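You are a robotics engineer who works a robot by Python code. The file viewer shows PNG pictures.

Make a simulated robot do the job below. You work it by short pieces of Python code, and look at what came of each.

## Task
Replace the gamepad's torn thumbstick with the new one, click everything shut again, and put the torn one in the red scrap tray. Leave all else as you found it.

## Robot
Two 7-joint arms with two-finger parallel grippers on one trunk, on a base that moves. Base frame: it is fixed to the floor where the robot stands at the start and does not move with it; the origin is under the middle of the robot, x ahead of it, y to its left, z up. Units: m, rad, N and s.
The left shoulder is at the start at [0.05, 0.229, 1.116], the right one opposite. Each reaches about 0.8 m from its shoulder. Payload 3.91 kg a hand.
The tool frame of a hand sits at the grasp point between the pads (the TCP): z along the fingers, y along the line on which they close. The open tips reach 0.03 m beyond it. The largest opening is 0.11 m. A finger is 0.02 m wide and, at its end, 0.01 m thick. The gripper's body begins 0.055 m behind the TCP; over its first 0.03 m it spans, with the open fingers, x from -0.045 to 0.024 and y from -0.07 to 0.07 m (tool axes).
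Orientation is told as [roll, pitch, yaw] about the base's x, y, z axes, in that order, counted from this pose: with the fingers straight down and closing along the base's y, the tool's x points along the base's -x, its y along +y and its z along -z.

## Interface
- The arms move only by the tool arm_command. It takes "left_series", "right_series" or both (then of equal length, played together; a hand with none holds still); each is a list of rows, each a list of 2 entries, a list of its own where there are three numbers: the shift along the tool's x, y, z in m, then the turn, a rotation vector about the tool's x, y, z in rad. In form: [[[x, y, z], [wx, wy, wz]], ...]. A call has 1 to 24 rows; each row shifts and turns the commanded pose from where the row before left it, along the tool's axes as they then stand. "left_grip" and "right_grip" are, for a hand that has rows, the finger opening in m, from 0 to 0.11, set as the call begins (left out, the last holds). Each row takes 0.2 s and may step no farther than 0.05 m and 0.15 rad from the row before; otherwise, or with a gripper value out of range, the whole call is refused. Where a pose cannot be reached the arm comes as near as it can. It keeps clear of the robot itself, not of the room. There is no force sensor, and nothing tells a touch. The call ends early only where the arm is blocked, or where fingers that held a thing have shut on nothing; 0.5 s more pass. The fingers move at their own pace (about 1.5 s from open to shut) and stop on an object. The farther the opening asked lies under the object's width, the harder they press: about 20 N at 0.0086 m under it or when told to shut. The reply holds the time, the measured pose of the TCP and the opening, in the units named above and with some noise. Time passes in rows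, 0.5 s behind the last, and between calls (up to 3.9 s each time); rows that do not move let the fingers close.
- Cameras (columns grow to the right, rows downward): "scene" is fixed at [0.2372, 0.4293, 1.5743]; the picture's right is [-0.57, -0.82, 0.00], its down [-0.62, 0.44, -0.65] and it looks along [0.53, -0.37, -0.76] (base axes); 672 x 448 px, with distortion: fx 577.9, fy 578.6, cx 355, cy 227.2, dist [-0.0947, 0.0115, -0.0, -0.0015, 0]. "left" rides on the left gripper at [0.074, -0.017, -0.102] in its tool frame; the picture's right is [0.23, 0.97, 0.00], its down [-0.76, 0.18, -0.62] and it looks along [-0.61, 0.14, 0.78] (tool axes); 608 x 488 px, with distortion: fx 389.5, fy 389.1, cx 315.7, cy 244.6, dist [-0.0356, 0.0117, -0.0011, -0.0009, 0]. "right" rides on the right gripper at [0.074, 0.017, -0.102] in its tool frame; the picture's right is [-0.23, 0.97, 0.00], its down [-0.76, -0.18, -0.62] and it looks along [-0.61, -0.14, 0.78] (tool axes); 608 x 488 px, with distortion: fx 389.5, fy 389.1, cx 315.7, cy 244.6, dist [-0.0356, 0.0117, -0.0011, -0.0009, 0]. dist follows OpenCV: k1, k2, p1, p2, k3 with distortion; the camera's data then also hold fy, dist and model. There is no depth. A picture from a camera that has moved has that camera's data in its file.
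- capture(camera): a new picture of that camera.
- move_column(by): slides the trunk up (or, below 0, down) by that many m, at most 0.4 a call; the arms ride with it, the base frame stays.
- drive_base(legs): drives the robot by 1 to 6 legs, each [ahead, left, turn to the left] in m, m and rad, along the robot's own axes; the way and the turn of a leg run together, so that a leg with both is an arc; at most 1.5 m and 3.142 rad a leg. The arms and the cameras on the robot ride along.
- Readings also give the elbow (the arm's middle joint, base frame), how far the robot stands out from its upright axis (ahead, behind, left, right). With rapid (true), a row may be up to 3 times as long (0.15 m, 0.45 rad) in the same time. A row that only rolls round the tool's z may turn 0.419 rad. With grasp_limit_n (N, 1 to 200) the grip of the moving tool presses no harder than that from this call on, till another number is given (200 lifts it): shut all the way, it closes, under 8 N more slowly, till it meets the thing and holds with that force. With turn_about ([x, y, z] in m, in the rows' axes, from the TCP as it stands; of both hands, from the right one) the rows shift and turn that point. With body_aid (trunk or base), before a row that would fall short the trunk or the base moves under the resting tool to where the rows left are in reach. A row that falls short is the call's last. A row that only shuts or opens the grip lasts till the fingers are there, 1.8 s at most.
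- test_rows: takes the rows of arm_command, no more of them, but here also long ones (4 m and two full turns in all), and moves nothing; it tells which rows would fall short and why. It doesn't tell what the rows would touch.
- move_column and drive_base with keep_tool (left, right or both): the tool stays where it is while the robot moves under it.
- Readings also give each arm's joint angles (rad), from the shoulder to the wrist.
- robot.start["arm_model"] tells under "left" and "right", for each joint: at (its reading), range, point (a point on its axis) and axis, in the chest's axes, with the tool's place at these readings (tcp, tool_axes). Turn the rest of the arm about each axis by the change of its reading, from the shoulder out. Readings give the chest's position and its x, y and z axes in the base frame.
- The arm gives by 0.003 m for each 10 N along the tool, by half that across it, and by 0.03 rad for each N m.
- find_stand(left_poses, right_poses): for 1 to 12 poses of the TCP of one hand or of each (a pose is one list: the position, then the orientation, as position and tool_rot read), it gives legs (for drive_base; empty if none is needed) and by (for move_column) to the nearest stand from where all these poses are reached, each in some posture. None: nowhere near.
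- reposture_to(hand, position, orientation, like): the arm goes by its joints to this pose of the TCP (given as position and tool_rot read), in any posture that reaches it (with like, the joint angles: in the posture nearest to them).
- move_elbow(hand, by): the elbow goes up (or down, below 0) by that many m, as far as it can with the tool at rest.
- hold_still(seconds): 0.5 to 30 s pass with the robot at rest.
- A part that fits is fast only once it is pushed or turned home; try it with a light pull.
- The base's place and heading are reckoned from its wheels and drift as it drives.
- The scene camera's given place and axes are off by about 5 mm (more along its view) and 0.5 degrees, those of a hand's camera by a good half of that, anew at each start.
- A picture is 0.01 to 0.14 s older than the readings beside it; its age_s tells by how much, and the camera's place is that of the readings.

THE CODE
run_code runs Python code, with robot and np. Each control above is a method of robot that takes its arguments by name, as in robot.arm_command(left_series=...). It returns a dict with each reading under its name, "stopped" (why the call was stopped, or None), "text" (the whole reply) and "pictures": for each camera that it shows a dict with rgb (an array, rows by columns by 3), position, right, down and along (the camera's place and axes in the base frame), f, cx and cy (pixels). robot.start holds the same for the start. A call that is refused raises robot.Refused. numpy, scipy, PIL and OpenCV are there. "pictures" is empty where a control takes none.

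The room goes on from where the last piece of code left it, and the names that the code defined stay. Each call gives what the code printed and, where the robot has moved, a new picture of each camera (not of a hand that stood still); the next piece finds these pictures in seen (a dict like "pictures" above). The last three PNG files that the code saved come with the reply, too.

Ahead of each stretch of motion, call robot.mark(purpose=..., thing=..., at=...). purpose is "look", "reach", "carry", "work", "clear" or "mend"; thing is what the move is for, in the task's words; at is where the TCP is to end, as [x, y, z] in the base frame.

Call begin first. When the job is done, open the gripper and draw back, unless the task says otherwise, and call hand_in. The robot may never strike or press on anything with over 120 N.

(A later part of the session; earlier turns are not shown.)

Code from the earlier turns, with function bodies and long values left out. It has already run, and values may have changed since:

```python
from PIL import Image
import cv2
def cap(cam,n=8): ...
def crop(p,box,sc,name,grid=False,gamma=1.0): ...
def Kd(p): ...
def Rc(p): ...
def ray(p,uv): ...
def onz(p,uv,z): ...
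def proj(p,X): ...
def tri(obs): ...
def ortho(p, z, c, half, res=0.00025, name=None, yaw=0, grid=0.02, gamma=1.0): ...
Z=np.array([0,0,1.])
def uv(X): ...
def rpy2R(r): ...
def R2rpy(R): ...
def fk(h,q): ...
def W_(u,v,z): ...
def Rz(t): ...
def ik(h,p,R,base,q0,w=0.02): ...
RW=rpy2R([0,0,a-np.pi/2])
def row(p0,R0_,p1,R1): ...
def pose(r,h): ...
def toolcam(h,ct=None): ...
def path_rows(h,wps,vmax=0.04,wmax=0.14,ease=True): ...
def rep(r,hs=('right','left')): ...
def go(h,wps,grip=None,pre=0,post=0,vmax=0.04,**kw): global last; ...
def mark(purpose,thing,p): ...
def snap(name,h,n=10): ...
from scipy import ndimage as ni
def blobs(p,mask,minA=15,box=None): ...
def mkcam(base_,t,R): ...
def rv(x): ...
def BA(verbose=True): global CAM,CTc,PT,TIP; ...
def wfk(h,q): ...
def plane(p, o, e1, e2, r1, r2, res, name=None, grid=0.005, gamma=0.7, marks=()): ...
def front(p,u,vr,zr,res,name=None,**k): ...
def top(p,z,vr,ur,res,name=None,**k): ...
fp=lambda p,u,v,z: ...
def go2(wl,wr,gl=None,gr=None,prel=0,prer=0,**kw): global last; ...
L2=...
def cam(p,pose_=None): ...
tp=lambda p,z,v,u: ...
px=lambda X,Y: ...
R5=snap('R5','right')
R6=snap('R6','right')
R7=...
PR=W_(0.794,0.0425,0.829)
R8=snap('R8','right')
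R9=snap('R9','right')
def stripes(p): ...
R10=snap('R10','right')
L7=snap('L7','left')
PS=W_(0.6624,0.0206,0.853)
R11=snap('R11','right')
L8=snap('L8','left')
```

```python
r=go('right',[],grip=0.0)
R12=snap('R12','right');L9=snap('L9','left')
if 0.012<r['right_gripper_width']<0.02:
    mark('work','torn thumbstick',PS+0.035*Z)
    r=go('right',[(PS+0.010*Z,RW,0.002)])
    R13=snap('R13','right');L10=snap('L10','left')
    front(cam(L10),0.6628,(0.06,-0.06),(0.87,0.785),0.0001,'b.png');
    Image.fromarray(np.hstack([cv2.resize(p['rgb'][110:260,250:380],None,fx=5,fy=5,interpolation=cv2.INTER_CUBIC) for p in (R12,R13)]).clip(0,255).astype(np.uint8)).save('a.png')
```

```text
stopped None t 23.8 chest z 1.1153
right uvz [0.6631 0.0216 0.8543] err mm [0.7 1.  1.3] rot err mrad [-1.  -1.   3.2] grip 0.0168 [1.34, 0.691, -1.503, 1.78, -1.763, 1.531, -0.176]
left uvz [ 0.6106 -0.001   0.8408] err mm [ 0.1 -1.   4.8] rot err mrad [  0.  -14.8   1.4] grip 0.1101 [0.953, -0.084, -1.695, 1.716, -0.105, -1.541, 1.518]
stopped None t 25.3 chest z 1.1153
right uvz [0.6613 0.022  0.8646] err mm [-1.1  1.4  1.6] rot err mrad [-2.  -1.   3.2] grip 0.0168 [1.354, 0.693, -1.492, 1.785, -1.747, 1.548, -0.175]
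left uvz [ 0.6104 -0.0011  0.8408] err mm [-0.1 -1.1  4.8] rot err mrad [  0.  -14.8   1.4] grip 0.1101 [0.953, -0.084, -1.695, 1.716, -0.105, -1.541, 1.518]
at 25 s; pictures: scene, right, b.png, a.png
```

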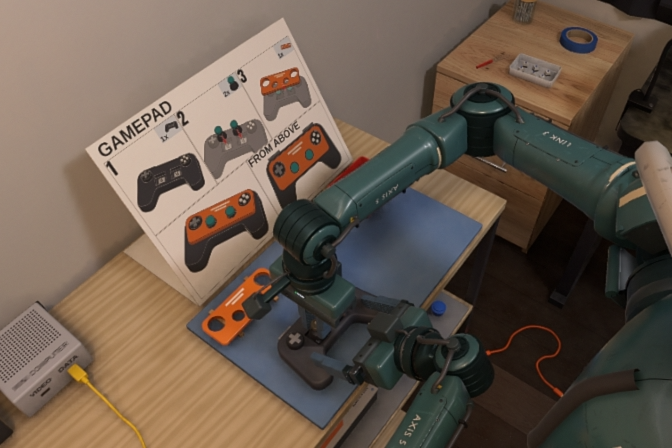

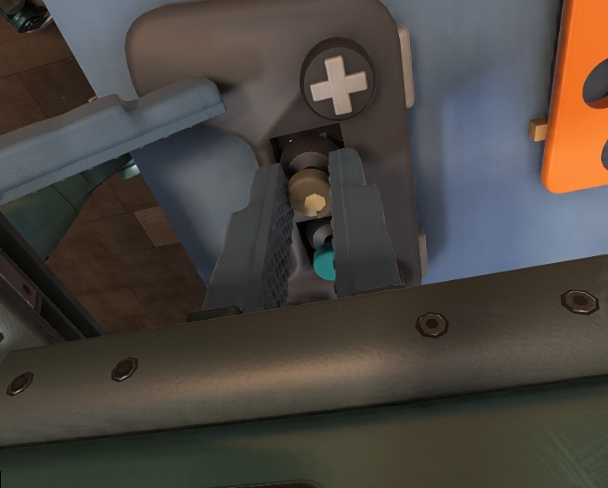

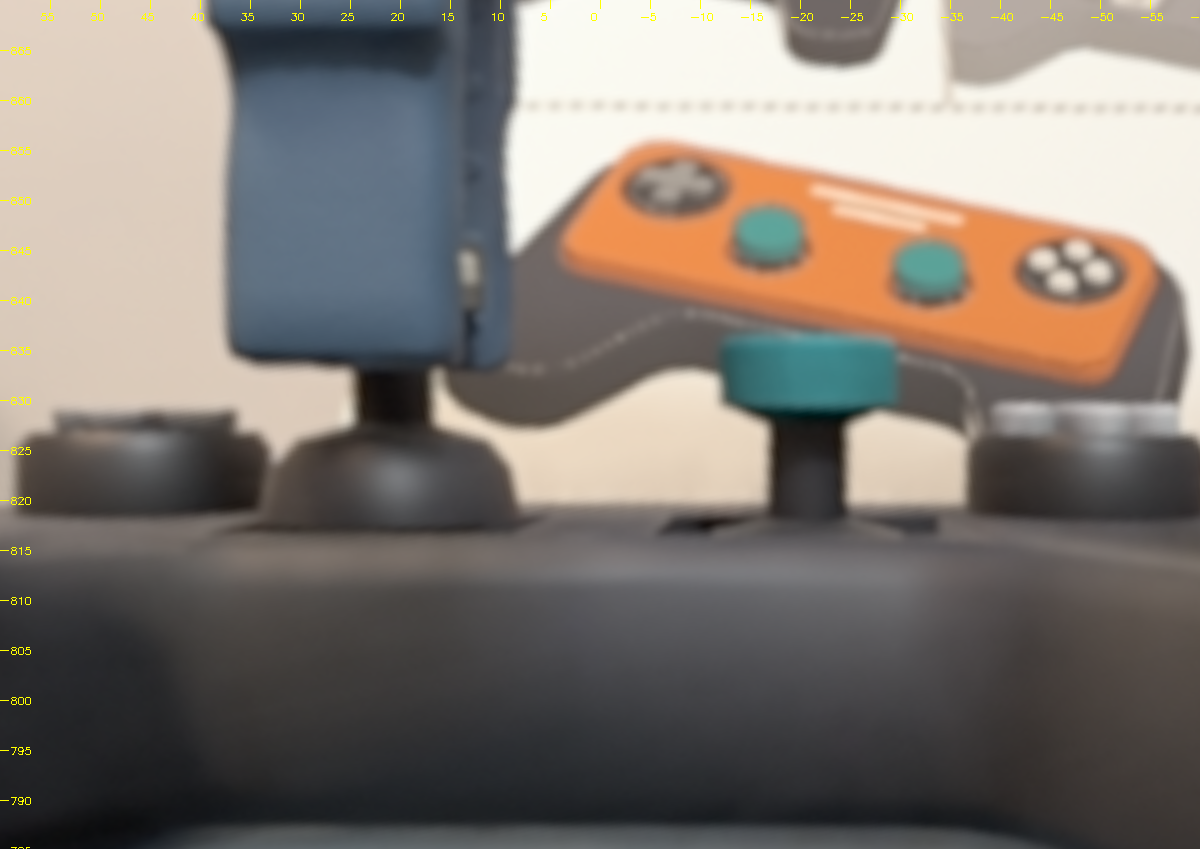

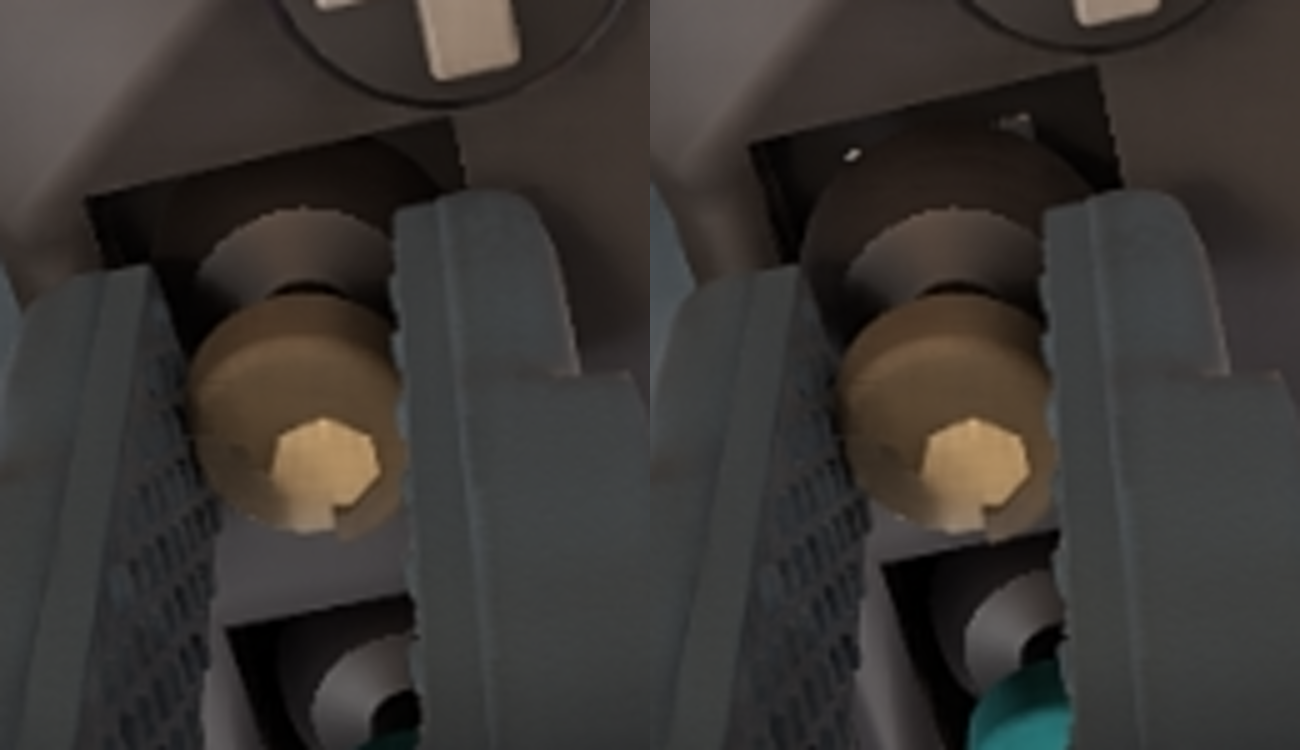

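```python
c=CAM['S0']
nb=onz(c,(364.5,217.5),0.7907);o,d=ray(c,(365.3,209.8));t=((nb-o)[:2]@d[:2])/(d[:2]@d[:2]);zr=(o+t*d)[2];print('rim z',zr)
cs=np.array([uv(onz(c,x,zr)) for x in [(327.5,187.5),(362,155.5),(398.5,174.5),(365.3,209.8)]]);print(cs,cs.mean(0))
print('new',uv(onz(c,(333.5,239.5),0.7907)),uv(onz(c,(333,229.5),0.8187)))
cl=cam(L2);print(uv(tri([(c,(333,229.5)),(cl,fp(cl,0.64,80-1120*.15,865-254*.15))])[0]))
PT_=W_(cs.mean(0)[0]-0.004,cs.mean(0)[1]+0.005,0.842)
mark('carry','torn thumbstick',PT_)
r=go('right',[(PS+0.026*Z,RW,0.008),(W_(0.676,0.008,0.895),RW,0.013)])
R14=snap('R14','right');L11=snap('L11','left')
top(cam(R14),0.812,(0.06,-0.04),(0.70,0.63),0.0001,'a.png',marks=[(0.0209,0.6628,0.013)],gamma=0.55);
front(cam(L11),0.676,(0.06,-0.06),(0.885,0.805),0.0001,'b.png');
```

```text
rim z 0.8114252680460393
[[ 0.8388 -0.2256  0.8114]
 [ 0.8387 -0.3318  0.8114]
 [ 0.7539 -0.331   0.8114]
 [ 0.7517 -0.2229  0.8114]] [ 0.7958 -0.2778  0.8114]
new [ 0.766  -0.1494  0.7907] [ 0.7656 -0.1488  0.8187]
[ 0.7655 -0.1479  0.8191]
stopped None t 26.7 chest z 1.1155
right uvz [0.6759 0.0081 0.8964] err mm [-0.1  0.1  1.4] rot err mrad [-1.  -1.   3.2] grip 0.0168 [1.429, 0.731, -1.482, 1.78, -1.677, 1.587, -0.22]
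left uvz [ 0.6104 -0.0011  0.8408] err mm [-0.1 -1.1  4.8] rot err mrad [  0.  -14.8   1.4] grip 0.1101 [0.953, -0.084, -1.695, 1.716, -0.105, -1.541, 1.518]
at 27 s; pictures: scene, right, a.png, b.png
```

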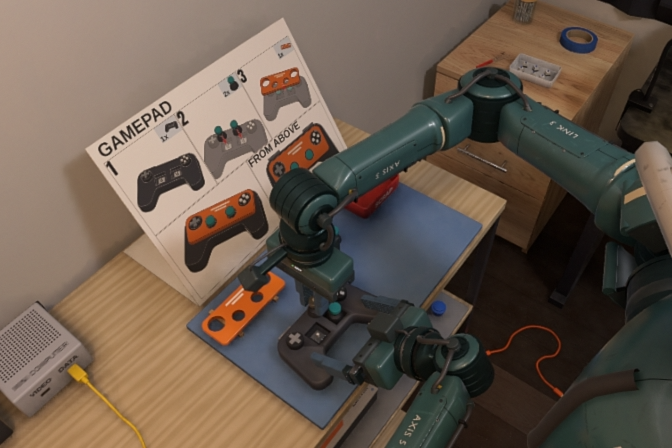

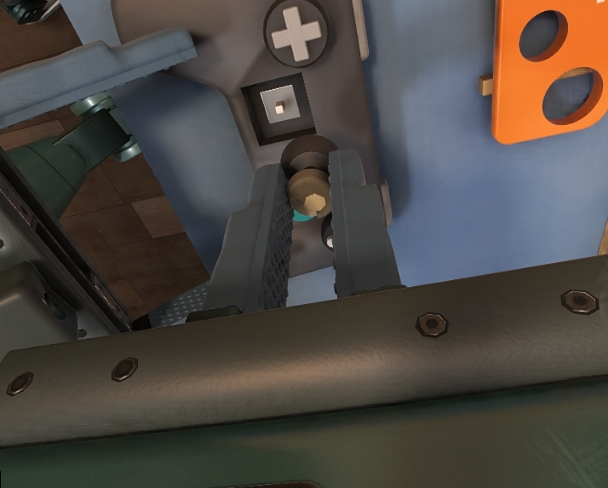

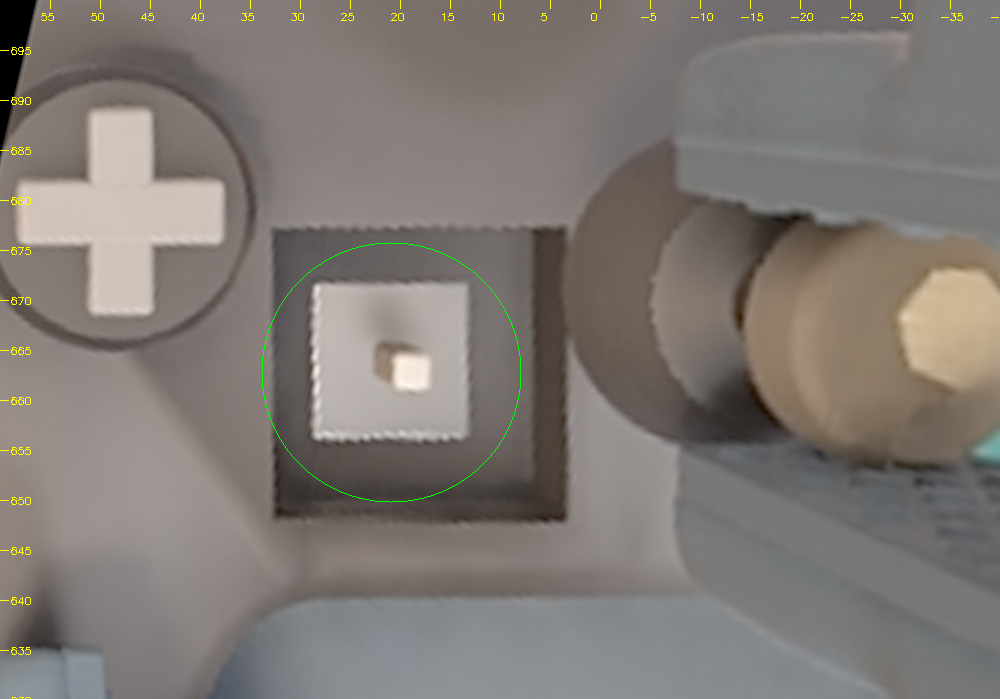

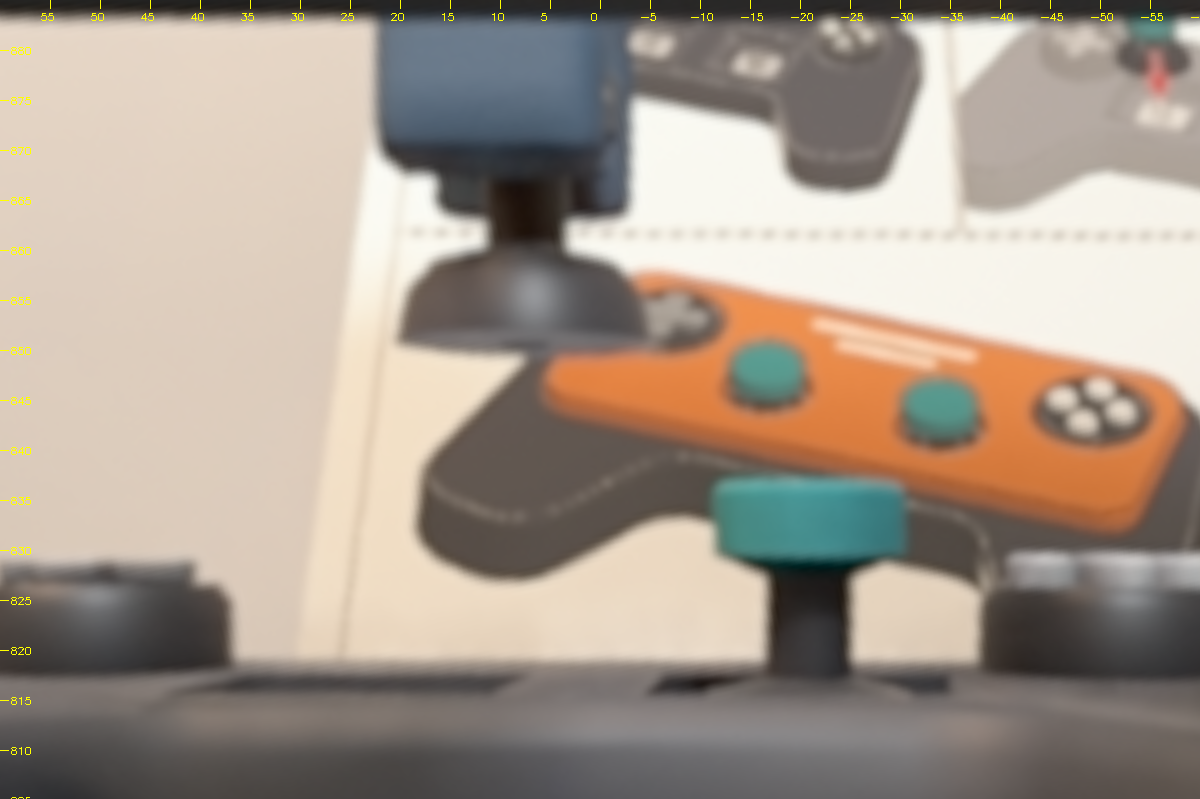

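```python
PT_=W_(0.791,-0.272,0.839)
r=go('right',[(W_(0.686,-0.014,0.895),RW,0.03),(W_(0.77,-0.22,0.884),RW,0.04),(W_(0.787,-0.262,0.868),RW,0.026),(PT_+0.012*Z,RW,0.022),(PT_,RW,0.006)])
R15=snap('R15','right');S4=cap('scene')
top(cam(R15),0.7937,(-0.20,-0.35),(0.86,0.73),0.00015,'a.png',grid=0.01);
crop(L11,(0,0,608,300),2,'b.png')
```

```text
stopped None t 29.8 chest z 1.1168
right uvz [ 0.79   -0.2701  0.8403] err mm [-1.   1.9  1.3] rot err mrad [-1.  -1.   3.2] grip 0.0168 [1.318, 1.147, -1.485, 1.316, -1.635, 1.401, -1.094]
left uvz [ 0.6104 -0.0009  0.8408] err mm [-0.1 -0.9  4.8] rot err mrad [  0.  -14.8   1.4] grip 0.1101 [0.953, -0.084, -1.695, 1.714, -0.105, -1.539, 1.518]
at 30 s; pictures: scene, right, a.png, b.png
```

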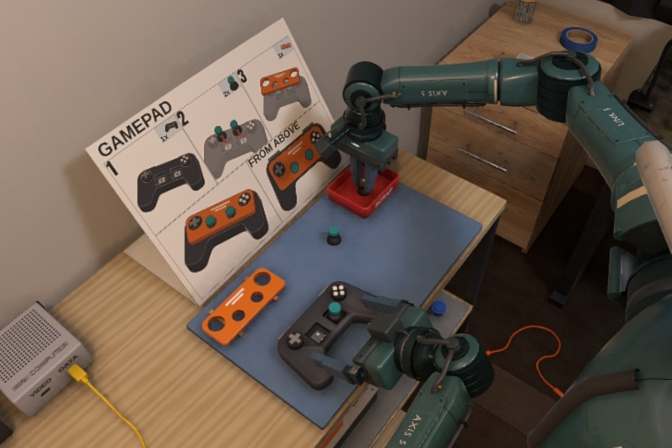

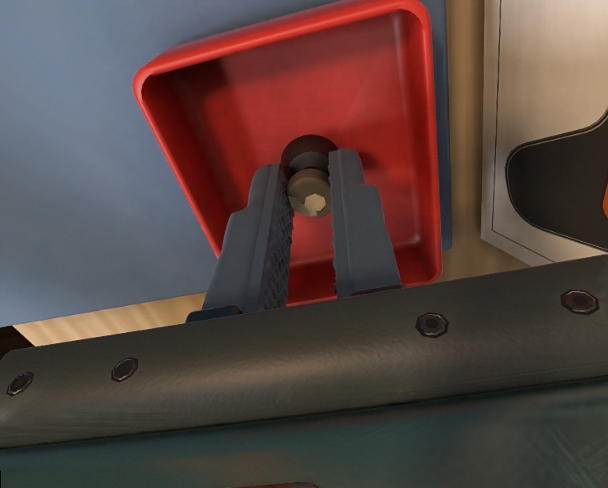

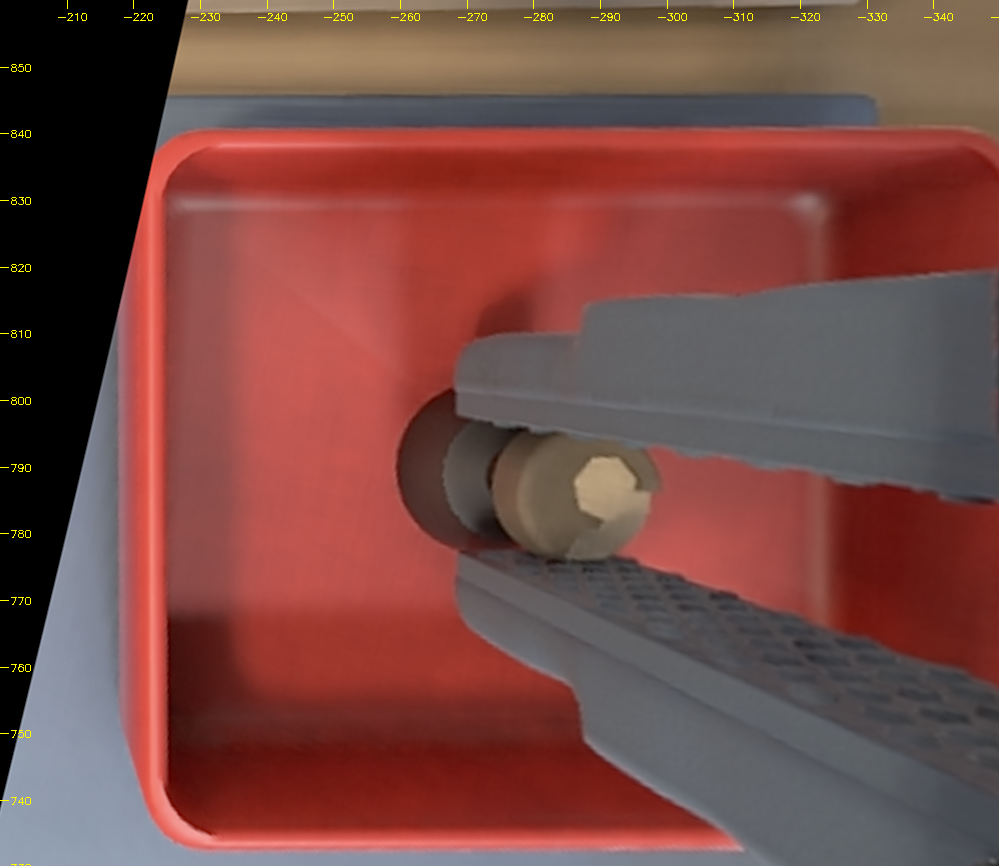

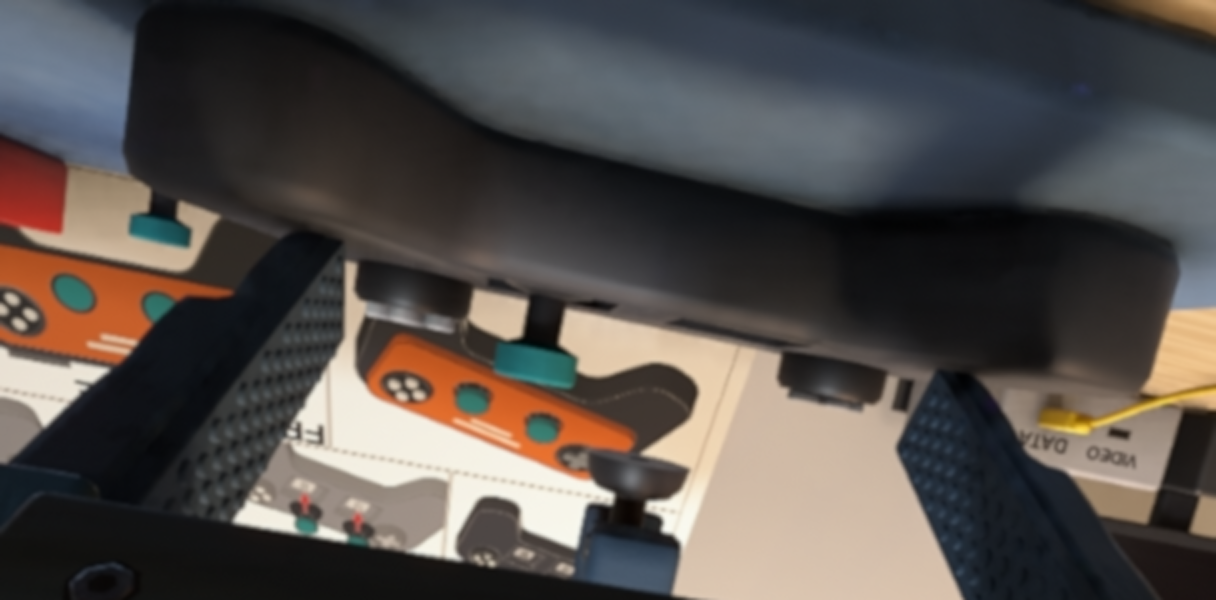

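```python
mark('clear','torn thumbstick',PT_+0.025*Z)
r=go('right',[],grip=0.036)
PN=W_(0.7656,-0.1495,0.8355)
mark('reach','new thumbstick',PN)
r=go('right',[(PT_+0.02*Z,RW,0.01),(W_(0.787,-0.255,0.869),RW,0.025),(W_(0.769,-0.166,0.868),RW,0.031),(PN+0.02*Z,RW,0.012)])
R16=snap('R16','right');L12=snap('L12','left')
top(cam(R16),0.8182,(-0.11,-0.19),(0.80,0.73),0.0001,'a.png',marks=[(-0.1485,0.7656,0.0086)]);
front(cam(L12),0.7656,(-0.09,-0.21),(0.87,0.79),0.00012,'b.png');
```

```text
stopped None t 30.8 chest z 1.1167
right uvz [ 0.7916 -0.2697  0.8394] err mm [0.6 2.3 0.4] rot err mrad [-1.  -1.   3.2] grip 0.0356 [1.314, 1.148, -1.487, 1.314, -1.635, 1.398, -1.096]
left uvz [ 0.6104 -0.0011  0.8408] err mm [-0.1 -1.1  4.8] rot err mrad [  0.  -14.8   1.4] grip 0.1101 [0.953, -0.084, -1.695, 1.714, -0.105, -1.539, 1.518]
stopped None t 33.1 chest z 1.1167
right uvz [ 0.7662 -0.1494  0.8548] err mm [ 0.6  0.1 -0.7] rot err mrad [-1.  -3.   3.2] grip 0.0356 [1.337, 1.002, -1.463, 1.518, -1.693, 1.473, -0.747]
left uvz [ 0.6105 -0.001   0.8408] err mm [-0.  -1.   4.8] rot err mrad [  0.  -14.8   1.4] grip 0.1101 [0.953, -0.084, -1.695, 1.714, -0.105, -1.539, 1.518]
at 33 s; pictures: scene, right, a.png, b.png
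```

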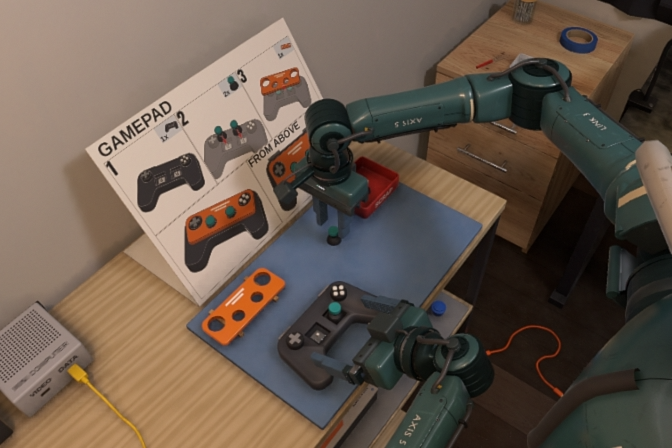

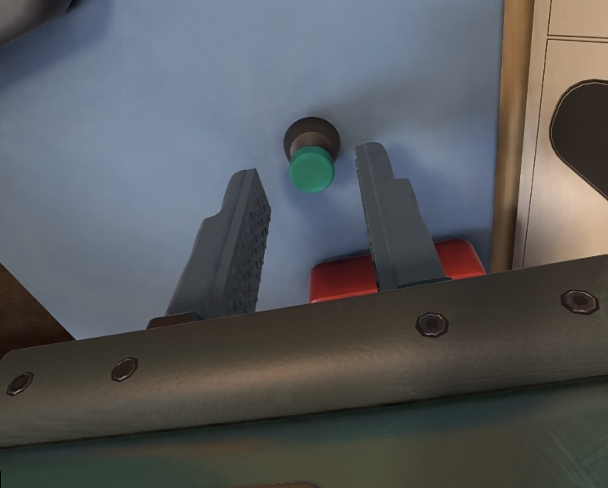

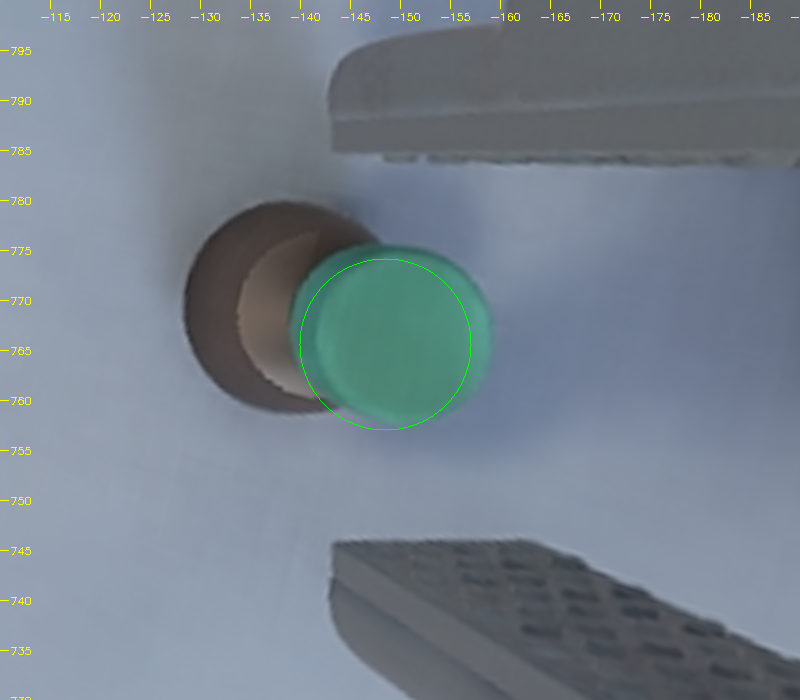

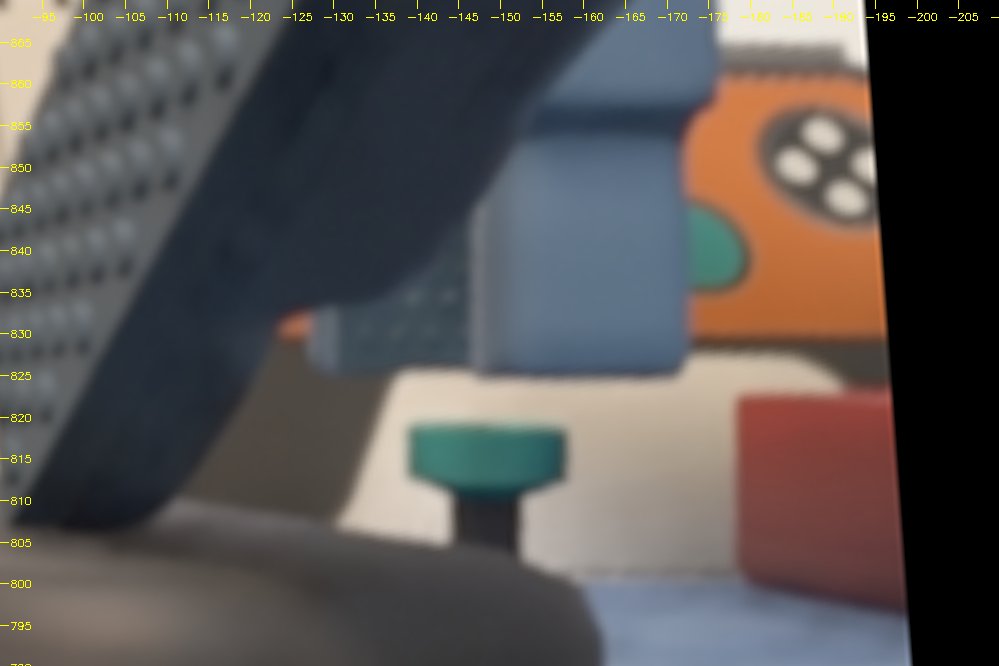

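```python
PN=W_(0.7657,-0.1492,0.8372)
r=go('right',[(PN,RW,0.006)],grip=0.028)
R17=snap('R17','right')
def tooltop(p,zt,name=None,marks=()):
    c=mkcam(p,*CTc['right'])
    return plane(c,np.array([0,0,zt]),np.array([1.,0,0]),np.array([0,1.,0]),(0.03,-0.015),(0.02,-0.02),0.00007,name,gamma=0.6,marks=marks)
mk=[(-0.001,0,0.0086)]
Image.fromarray(np.hstack([tooltop(p,0.0183,marks=mk) for p in (R11,R17)])).save('a.png')
```

```text
stopped None t 34.3 chest z 1.1167
right uvz [ 0.7645 -0.1487  0.8388] err mm [-1.2  0.5  1.6] rot err mrad [-1.  -3.   3.2] grip 0.0274 [1.307, 0.995, -1.473, 1.51, -1.709, 1.436, -0.747]
left uvz [ 0.6105 -0.001   0.8408] err mm [-0.  -1.   4.8] rot err mrad [  0.  -14.8   1.4] grip 0.1101 [0.953, -0.084, -1.695, 1.714, -0.105, -1.539, 1.518]
at 34 s; pictures: scene, right, a.png
```

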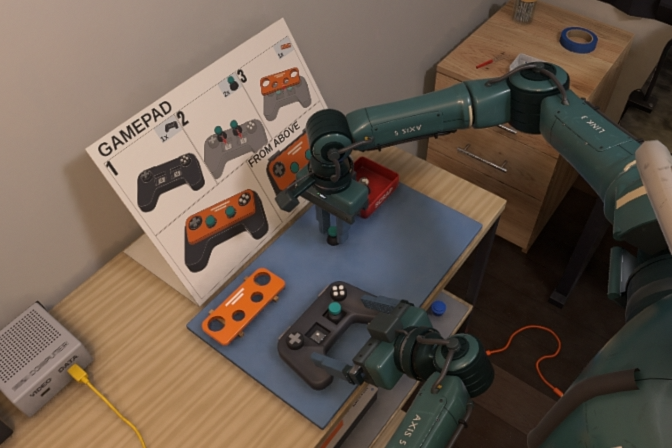

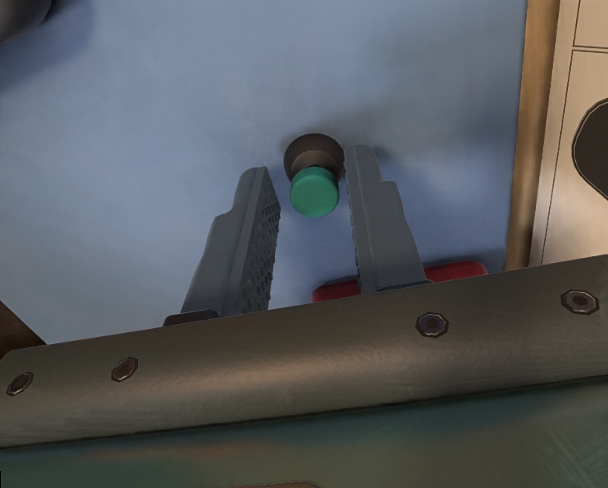

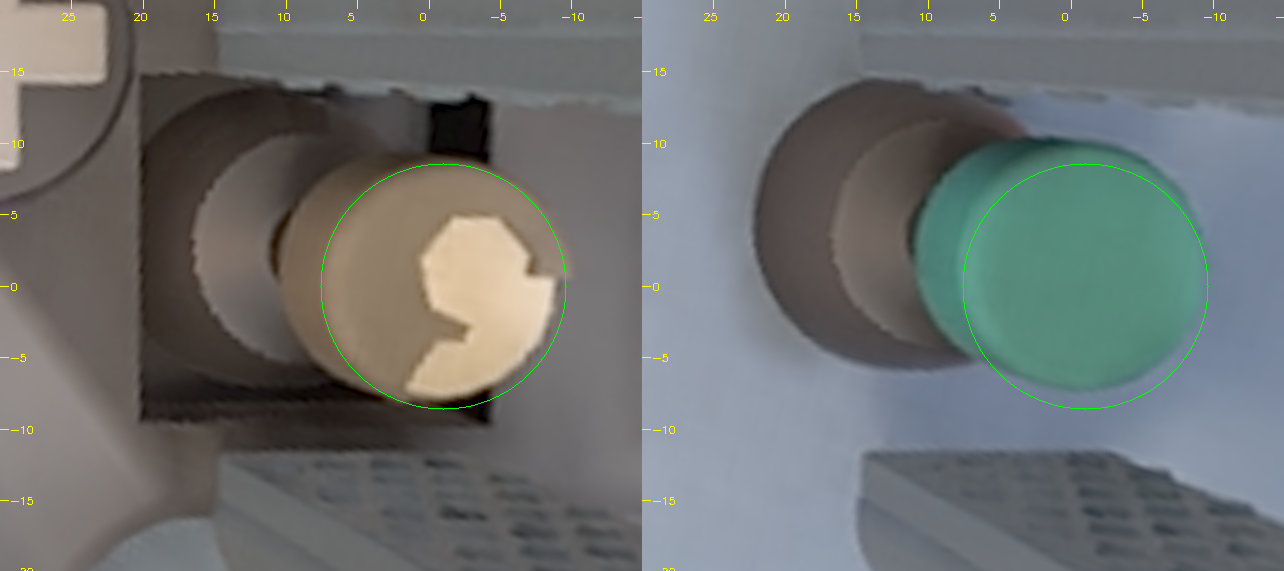

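```python
PN=W_(0.7668,-0.1492,0.8368)
r=go('right',[(PN,RW)],grip=0.023)
r=go('right',[],grip=0.0)
R18=snap('R18','right')
if 0.012<r['right_gripper_width']<0.02:
    mark('carry','new thumbstick',PS)
    r=go('right',[(PN+0.012*Z,RW,0.012),(W_(0.757,-0.125,0.872),RW,0.02),(W_(0.70,-0.015,0.896),RW,0.033),(W_(0.668,0.016,0.894),RW,0.023),(PS+0.03*Z,RW,0.014),(PS+0.017*Z,RW,0.007)])
    R19=snap('R19','right');L13=snap('L13','left')
    Image.fromarray(np.hstack([tooltop(p,0.0183,marks=mk) for p in (R14,R19)])).save('a.png')
    Image.fromarray(np.vstack([front(cam(p,L10['meas']),0.6628,(0.06,-0.04),(0.855,0.81),0.00008) for p in (L10,L13)])).save('b.png')
    top(cam(R19),0.8287,(0.08,-0.02),(0.70,0.63),0.0001,'c.png',marks=[(0.0514,0.6794,0.009)]);
```

```text
stopped None t 35.1 chest z 1.1167
right uvz [ 0.7673 -0.1476  0.8386] err mm [0.5 1.6 1.8] rot err mrad [-1.  -3.   3.2] grip 0.0229 [1.307, 0.991, -1.473, 1.504, -1.709, 1.436, -0.749]
left uvz [ 0.6105 -0.001   0.8408] err mm [-0.  -1.   4.8] rot err mrad [  0.  -14.8   1.4] grip 0.1101 [0.953, -0.084, -1.695, 1.714, -0.105, -1.539, 1.518]
stopped None t 35.9 chest z 1.1167
right uvz [ 0.7654 -0.1495  0.8387] err mm [-1.4 -0.3  1.9] rot err mrad [ 1.  -6.   4.2] grip 0.0164 [1.306, 0.995, -1.471, 1.506, -1.71, 1.435, -0.749]
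left uvz [ 0.6105 -0.001   0.8408] err mm [-0.  -1.   4.8] rot err mrad [  0.  -14.8   1.4] grip 0.1101 [0.953, -0.084, -1.695, 1.714, -0.105, -1.539, 1.518]
stopped None t 38.7 chest z 1.1169
right uvz [0.6618 0.022  0.8703] err mm [-0.6  1.4  0.3] rot err mrad [-1.   3.   4.2] grip 0.0164 [1.367, 0.695, -1.491, 1.784, -1.73, 1.555, -0.178]
left uvz [ 0.6105 -0.001   0.8408] err mm [-0.  -1.   4.8] rot err mrad [  0.  -14.8   1.4] grip 0.1101 [0.951, -0.084, -1.696, 1.712, -0.106, -1.539, 1.52]
at 39 s; pictures: scene, right, a.png, b.png, c.png
```

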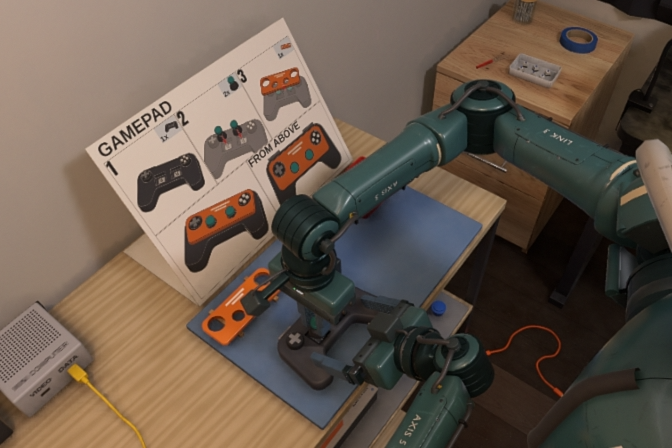

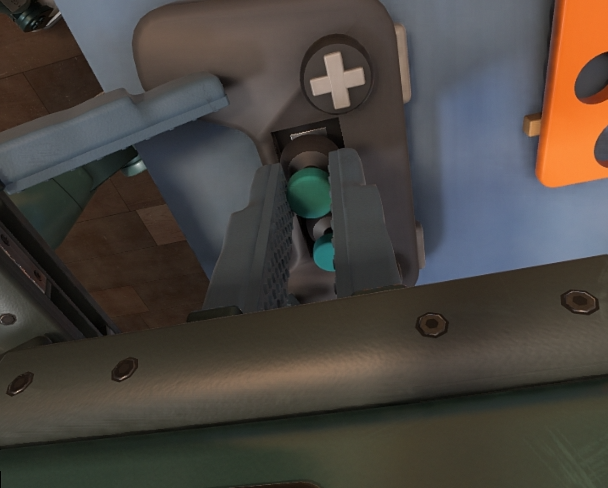

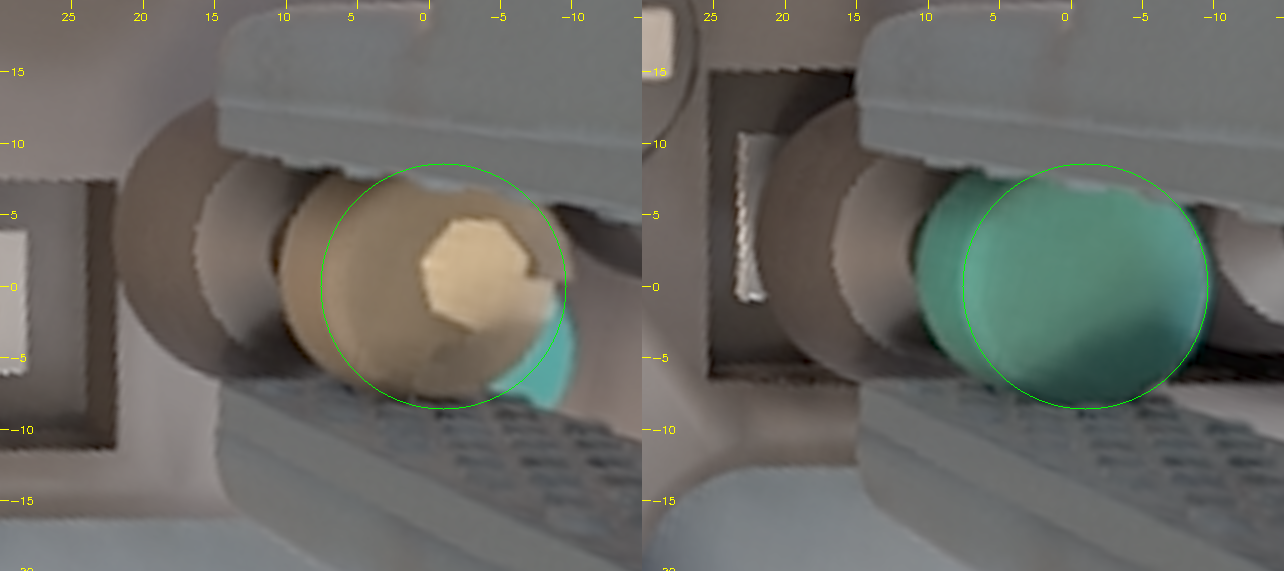

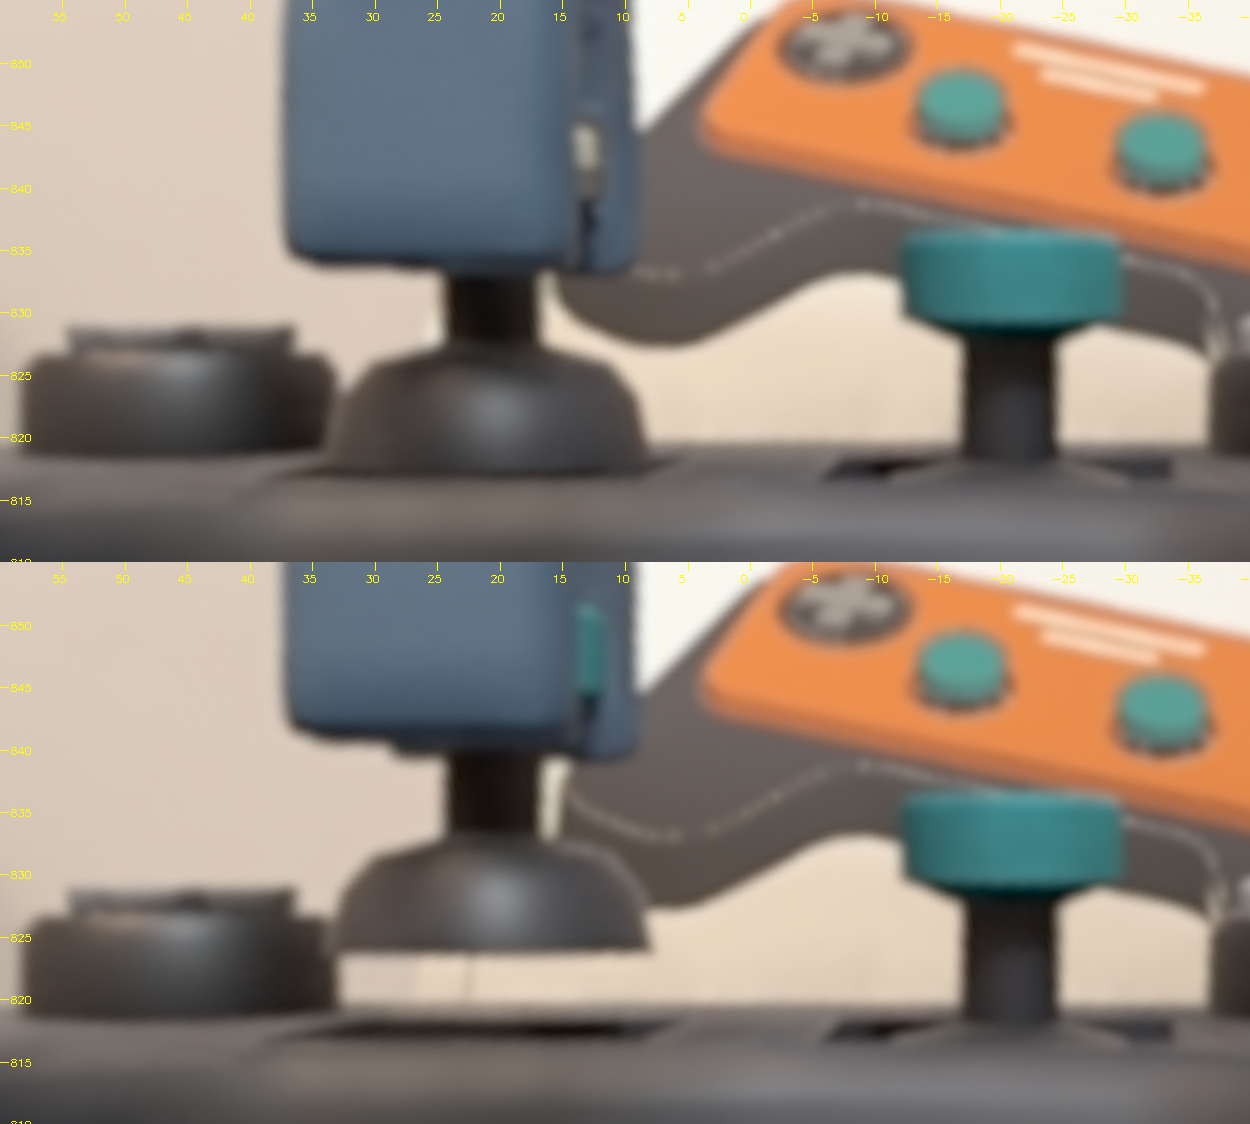

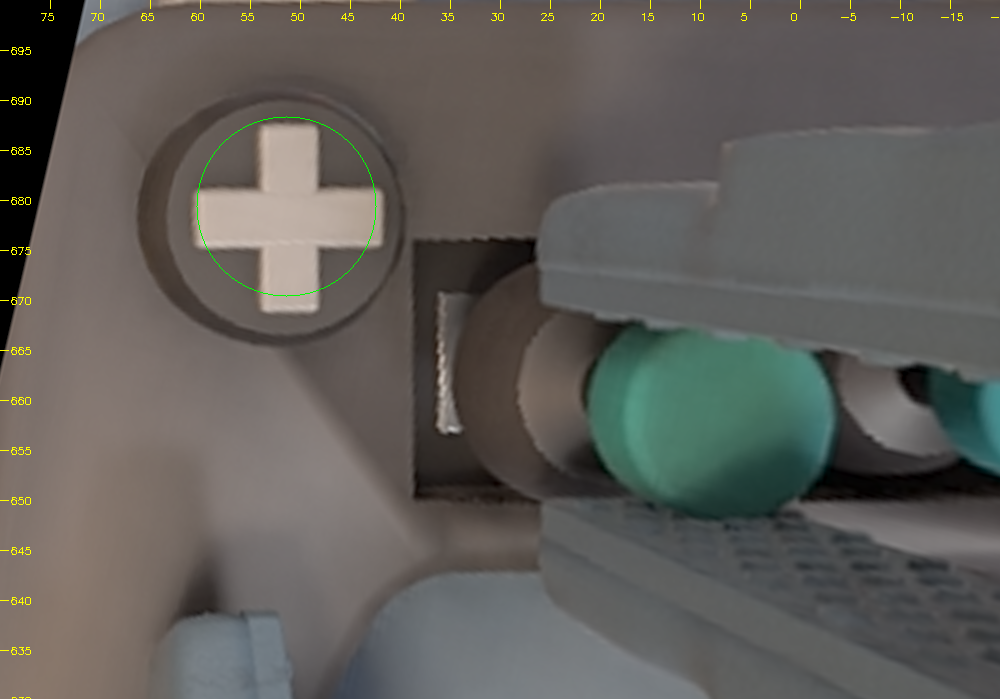

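```python
def dpad(p):
    im=top(cam(p),0.8287,(0.0634,0.0394),(0.6914,0.6674),0.0001,grid=0,gamma=1).astype(float).mean(2)
    lo_,hi_=np.percentile(im,30),np.median(im[105:135,105:135]);lab,n=ni.label(im>(lo_+hi_)/2);m=lab==lab[120,120]
    ys,xs=np.nonzero(m);return np.array([0.6914-ys.mean()*1e-4,0.0634-xs.mean()*1e-4]),m.sum()
def stickrel(p):
    t,R=p['meas'];b=uv(t+R@[-0.001,0,0.046]);d,A=dpad(p);return np.round((b[:2]-d)*1000,2),round(b[2],4),A
for p in (R11,R12,R13,R19): print(stickrel(p))
```

```text
(array([-16.72, -30.39]), np.float64(0.808), np.int64(18096))
(array([-16.57, -30.22]), np.float64(0.8083), np.int64(18115))
(array([-16.7 , -30.15]), np.float64(0.8186), np.int64(18188))
(array([-16.51, -30.3 ]), np.float64(0.8243), np.int64(17900))
at 39 s; pictures: none, as the robot has not moved
```

```python
mark('work','new thumbstick',PS)
r=go('right',[(PS+0.002*Z,RW,0.0025)])
R20=snap('R20','right');print(stickrel(R20))
if r['right_position'][2]<0.8575:
    r=go('right',[(PS-0.006*Z,RW,0.002)],post=1)
R21=snap('R21','right');L14=snap('L14','left');print(stickrel(R21))
Image.fromarray(np.hstack([tooltop(p,0.0183,marks=mk) for p in (R12,R21)])).save('a.png')
Image.fromarray(np.vstack([front(cam(p,L10['meas']),0.6628,(0.06,-0.04),(0.855,0.81),0.00008) for p in (L9,L14)])).save('b.png')
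```

```text
stopped None t 40.2 chest z 1.1169
right uvz [0.6624 0.0221 0.8573] err mm [0.  1.5 2.3] rot err mrad [1.  3.  2.2] grip 0.0164 [1.342, 0.693, -1.503, 1.777, -1.754, 1.529, -0.18]
left uvz [ 0.6105 -0.001   0.8408] err mm [-0.  -1.   4.8] rot err mrad [  0.  -14.8   1.4] grip 0.1101 [0.951, -0.084, -1.696, 1.712, -0.106, -1.539, 1.52]
(array([-16.59, -30.14]), np.float64(0.8113), np.int64(18235))
stopped None t 41.3 chest z 1.1183
right uvz [0.6644 0.022  0.8539] err mm [2.  1.4 6.9] rot err mrad [ 3.  -3.   4.2] grip 0.0164 [1.339, 0.693, -1.504, 1.778, -1.765, 1.524, -0.18]
left uvz [ 0.6101 -0.0009  0.8408] err mm [-0.4 -0.9  4.8] rot err mrad [  0.  -14.8   1.4] grip 0.1101 [0.951, -0.084, -1.696, 1.712, -0.106, -1.538, 1.52]
(array([-16.42, -30.45]), np.float64(0.8079), np.int64(17561))
at 41 s; pictures: scene, right, a.png, b.png
```

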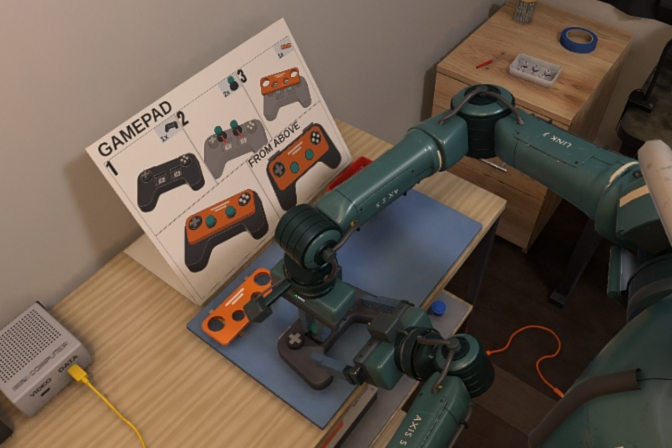

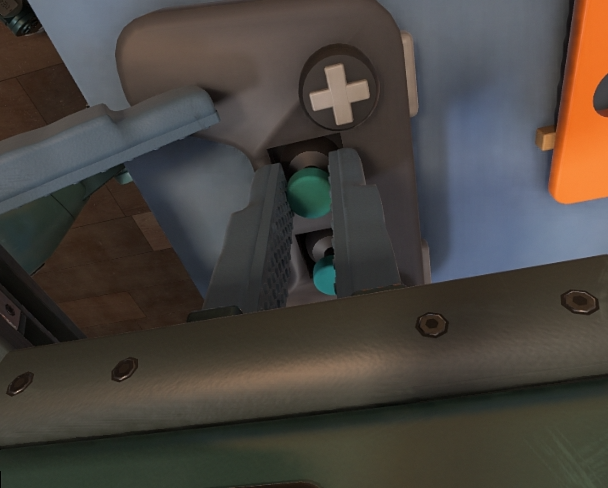

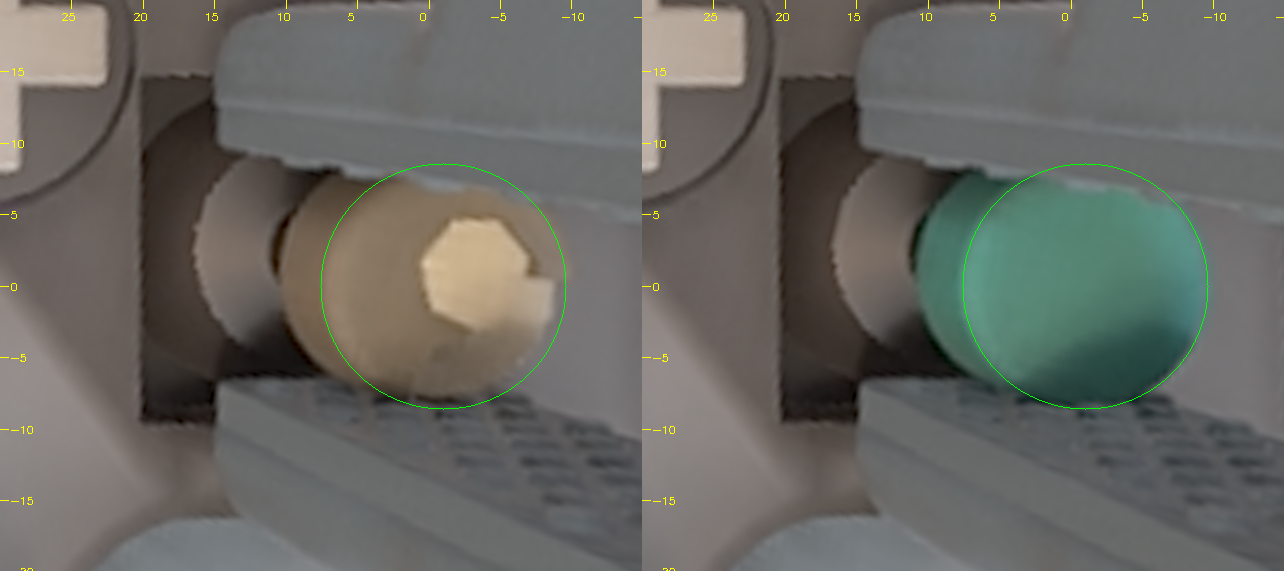

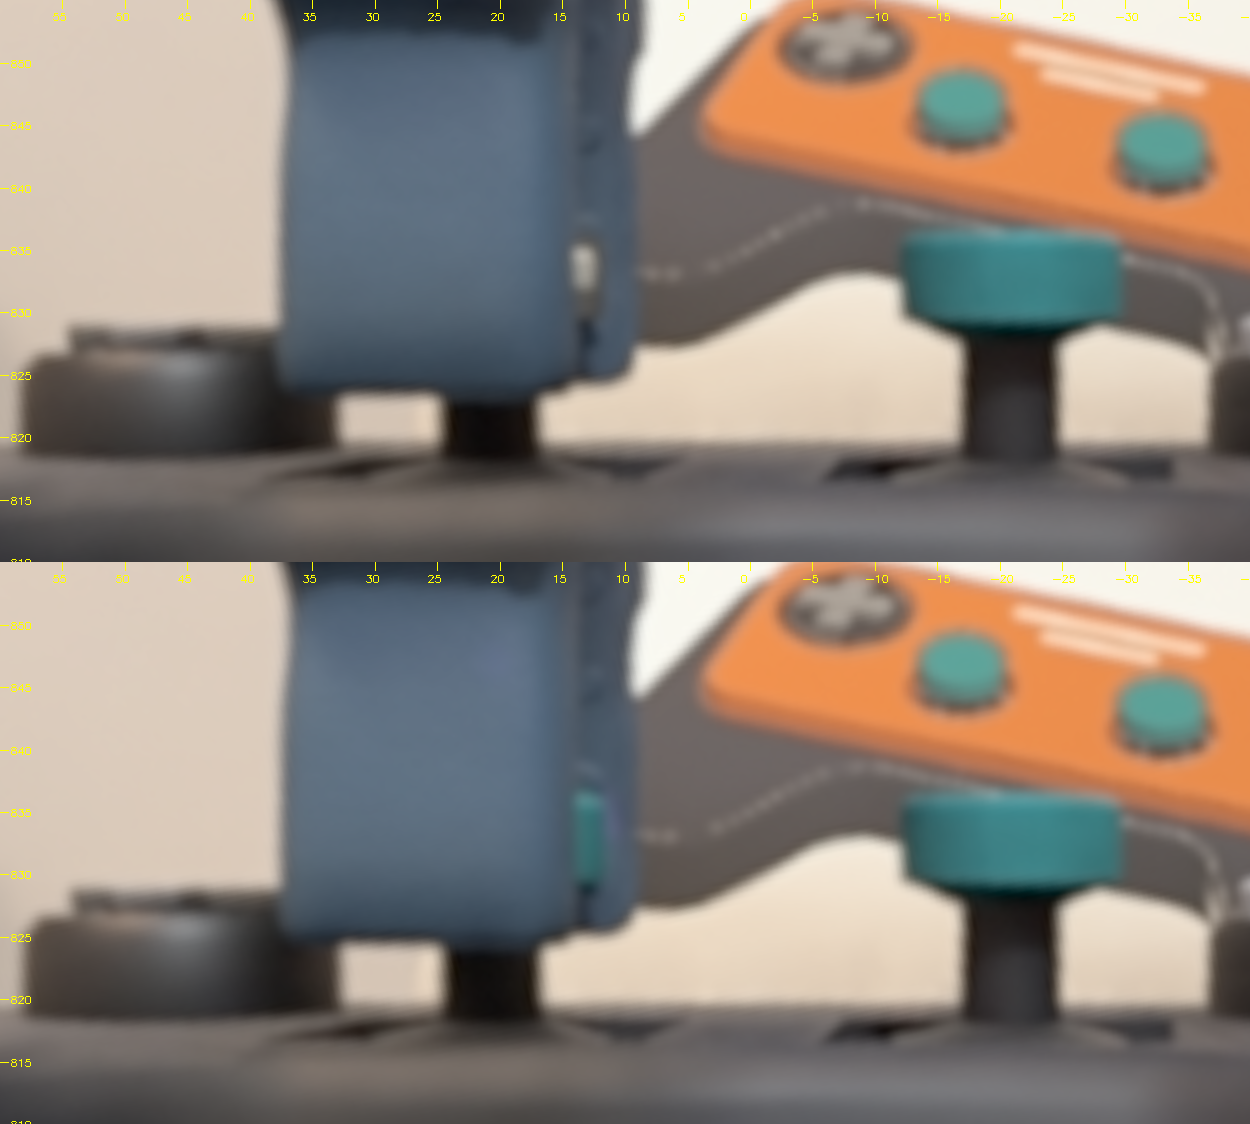

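```python
r=go('right',[(PS+0.0005*Z,RW,0.004)])
r=go('right',[(PS+0.0045*Z,RW,0.0014)],grip=0.0,pre=2,grasp_limit_n=1.5)
R22=snap('R22','right');L15=snap('L15','left')
Image.fromarray(np.hstack([tooltop(p,0.0183,marks=mk) for p in (R21,R22)])).save('a.png')
Image.fromarray(np.vstack([front(cam(p,L10['meas']),0.6628,(0.06,-0.04),(0.855,0.81),0.00008) for p in (L14,L15)])).save('b.png')
```

```text
stopped None t 41.9 chest z 1.1172
right uvz [0.6645 0.0221 0.8539] err mm [2.1 1.5 0.4] rot err mrad [ 3.  -1.   2.2] grip 0.0164 [1.34, 0.693, -1.503, 1.78, -1.763, 1.525, -0.176]
left uvz [ 0.6105 -0.001   0.8408] err mm [-0.  -1.   4.8] rot err mrad [  0.  -14.8   1.4] grip 0.1101 [0.951, -0.084, -1.696, 1.714, -0.106, -1.539, 1.52]
stopped None t 43.4 chest z 1.1174
right uvz [0.6631 0.0227 0.8581] err mm [0.7 2.1 0.6] rot err mrad [ 0.  -2.   2.2] grip 0.018 [1.346, 0.691, -1.501, 1.782, -1.756, 1.536, -0.175]
left uvz [ 0.6107 -0.001   0.8408] err mm [ 0.2 -1.   4.8] rot err mrad [  0.  -12.8   1.4] grip 0.1101 [0.951, -0.084, -1.696, 1.712, -0.106, -1.539, 1.52]
at 43 s; pictures: scene, right, a.png, b.png
```

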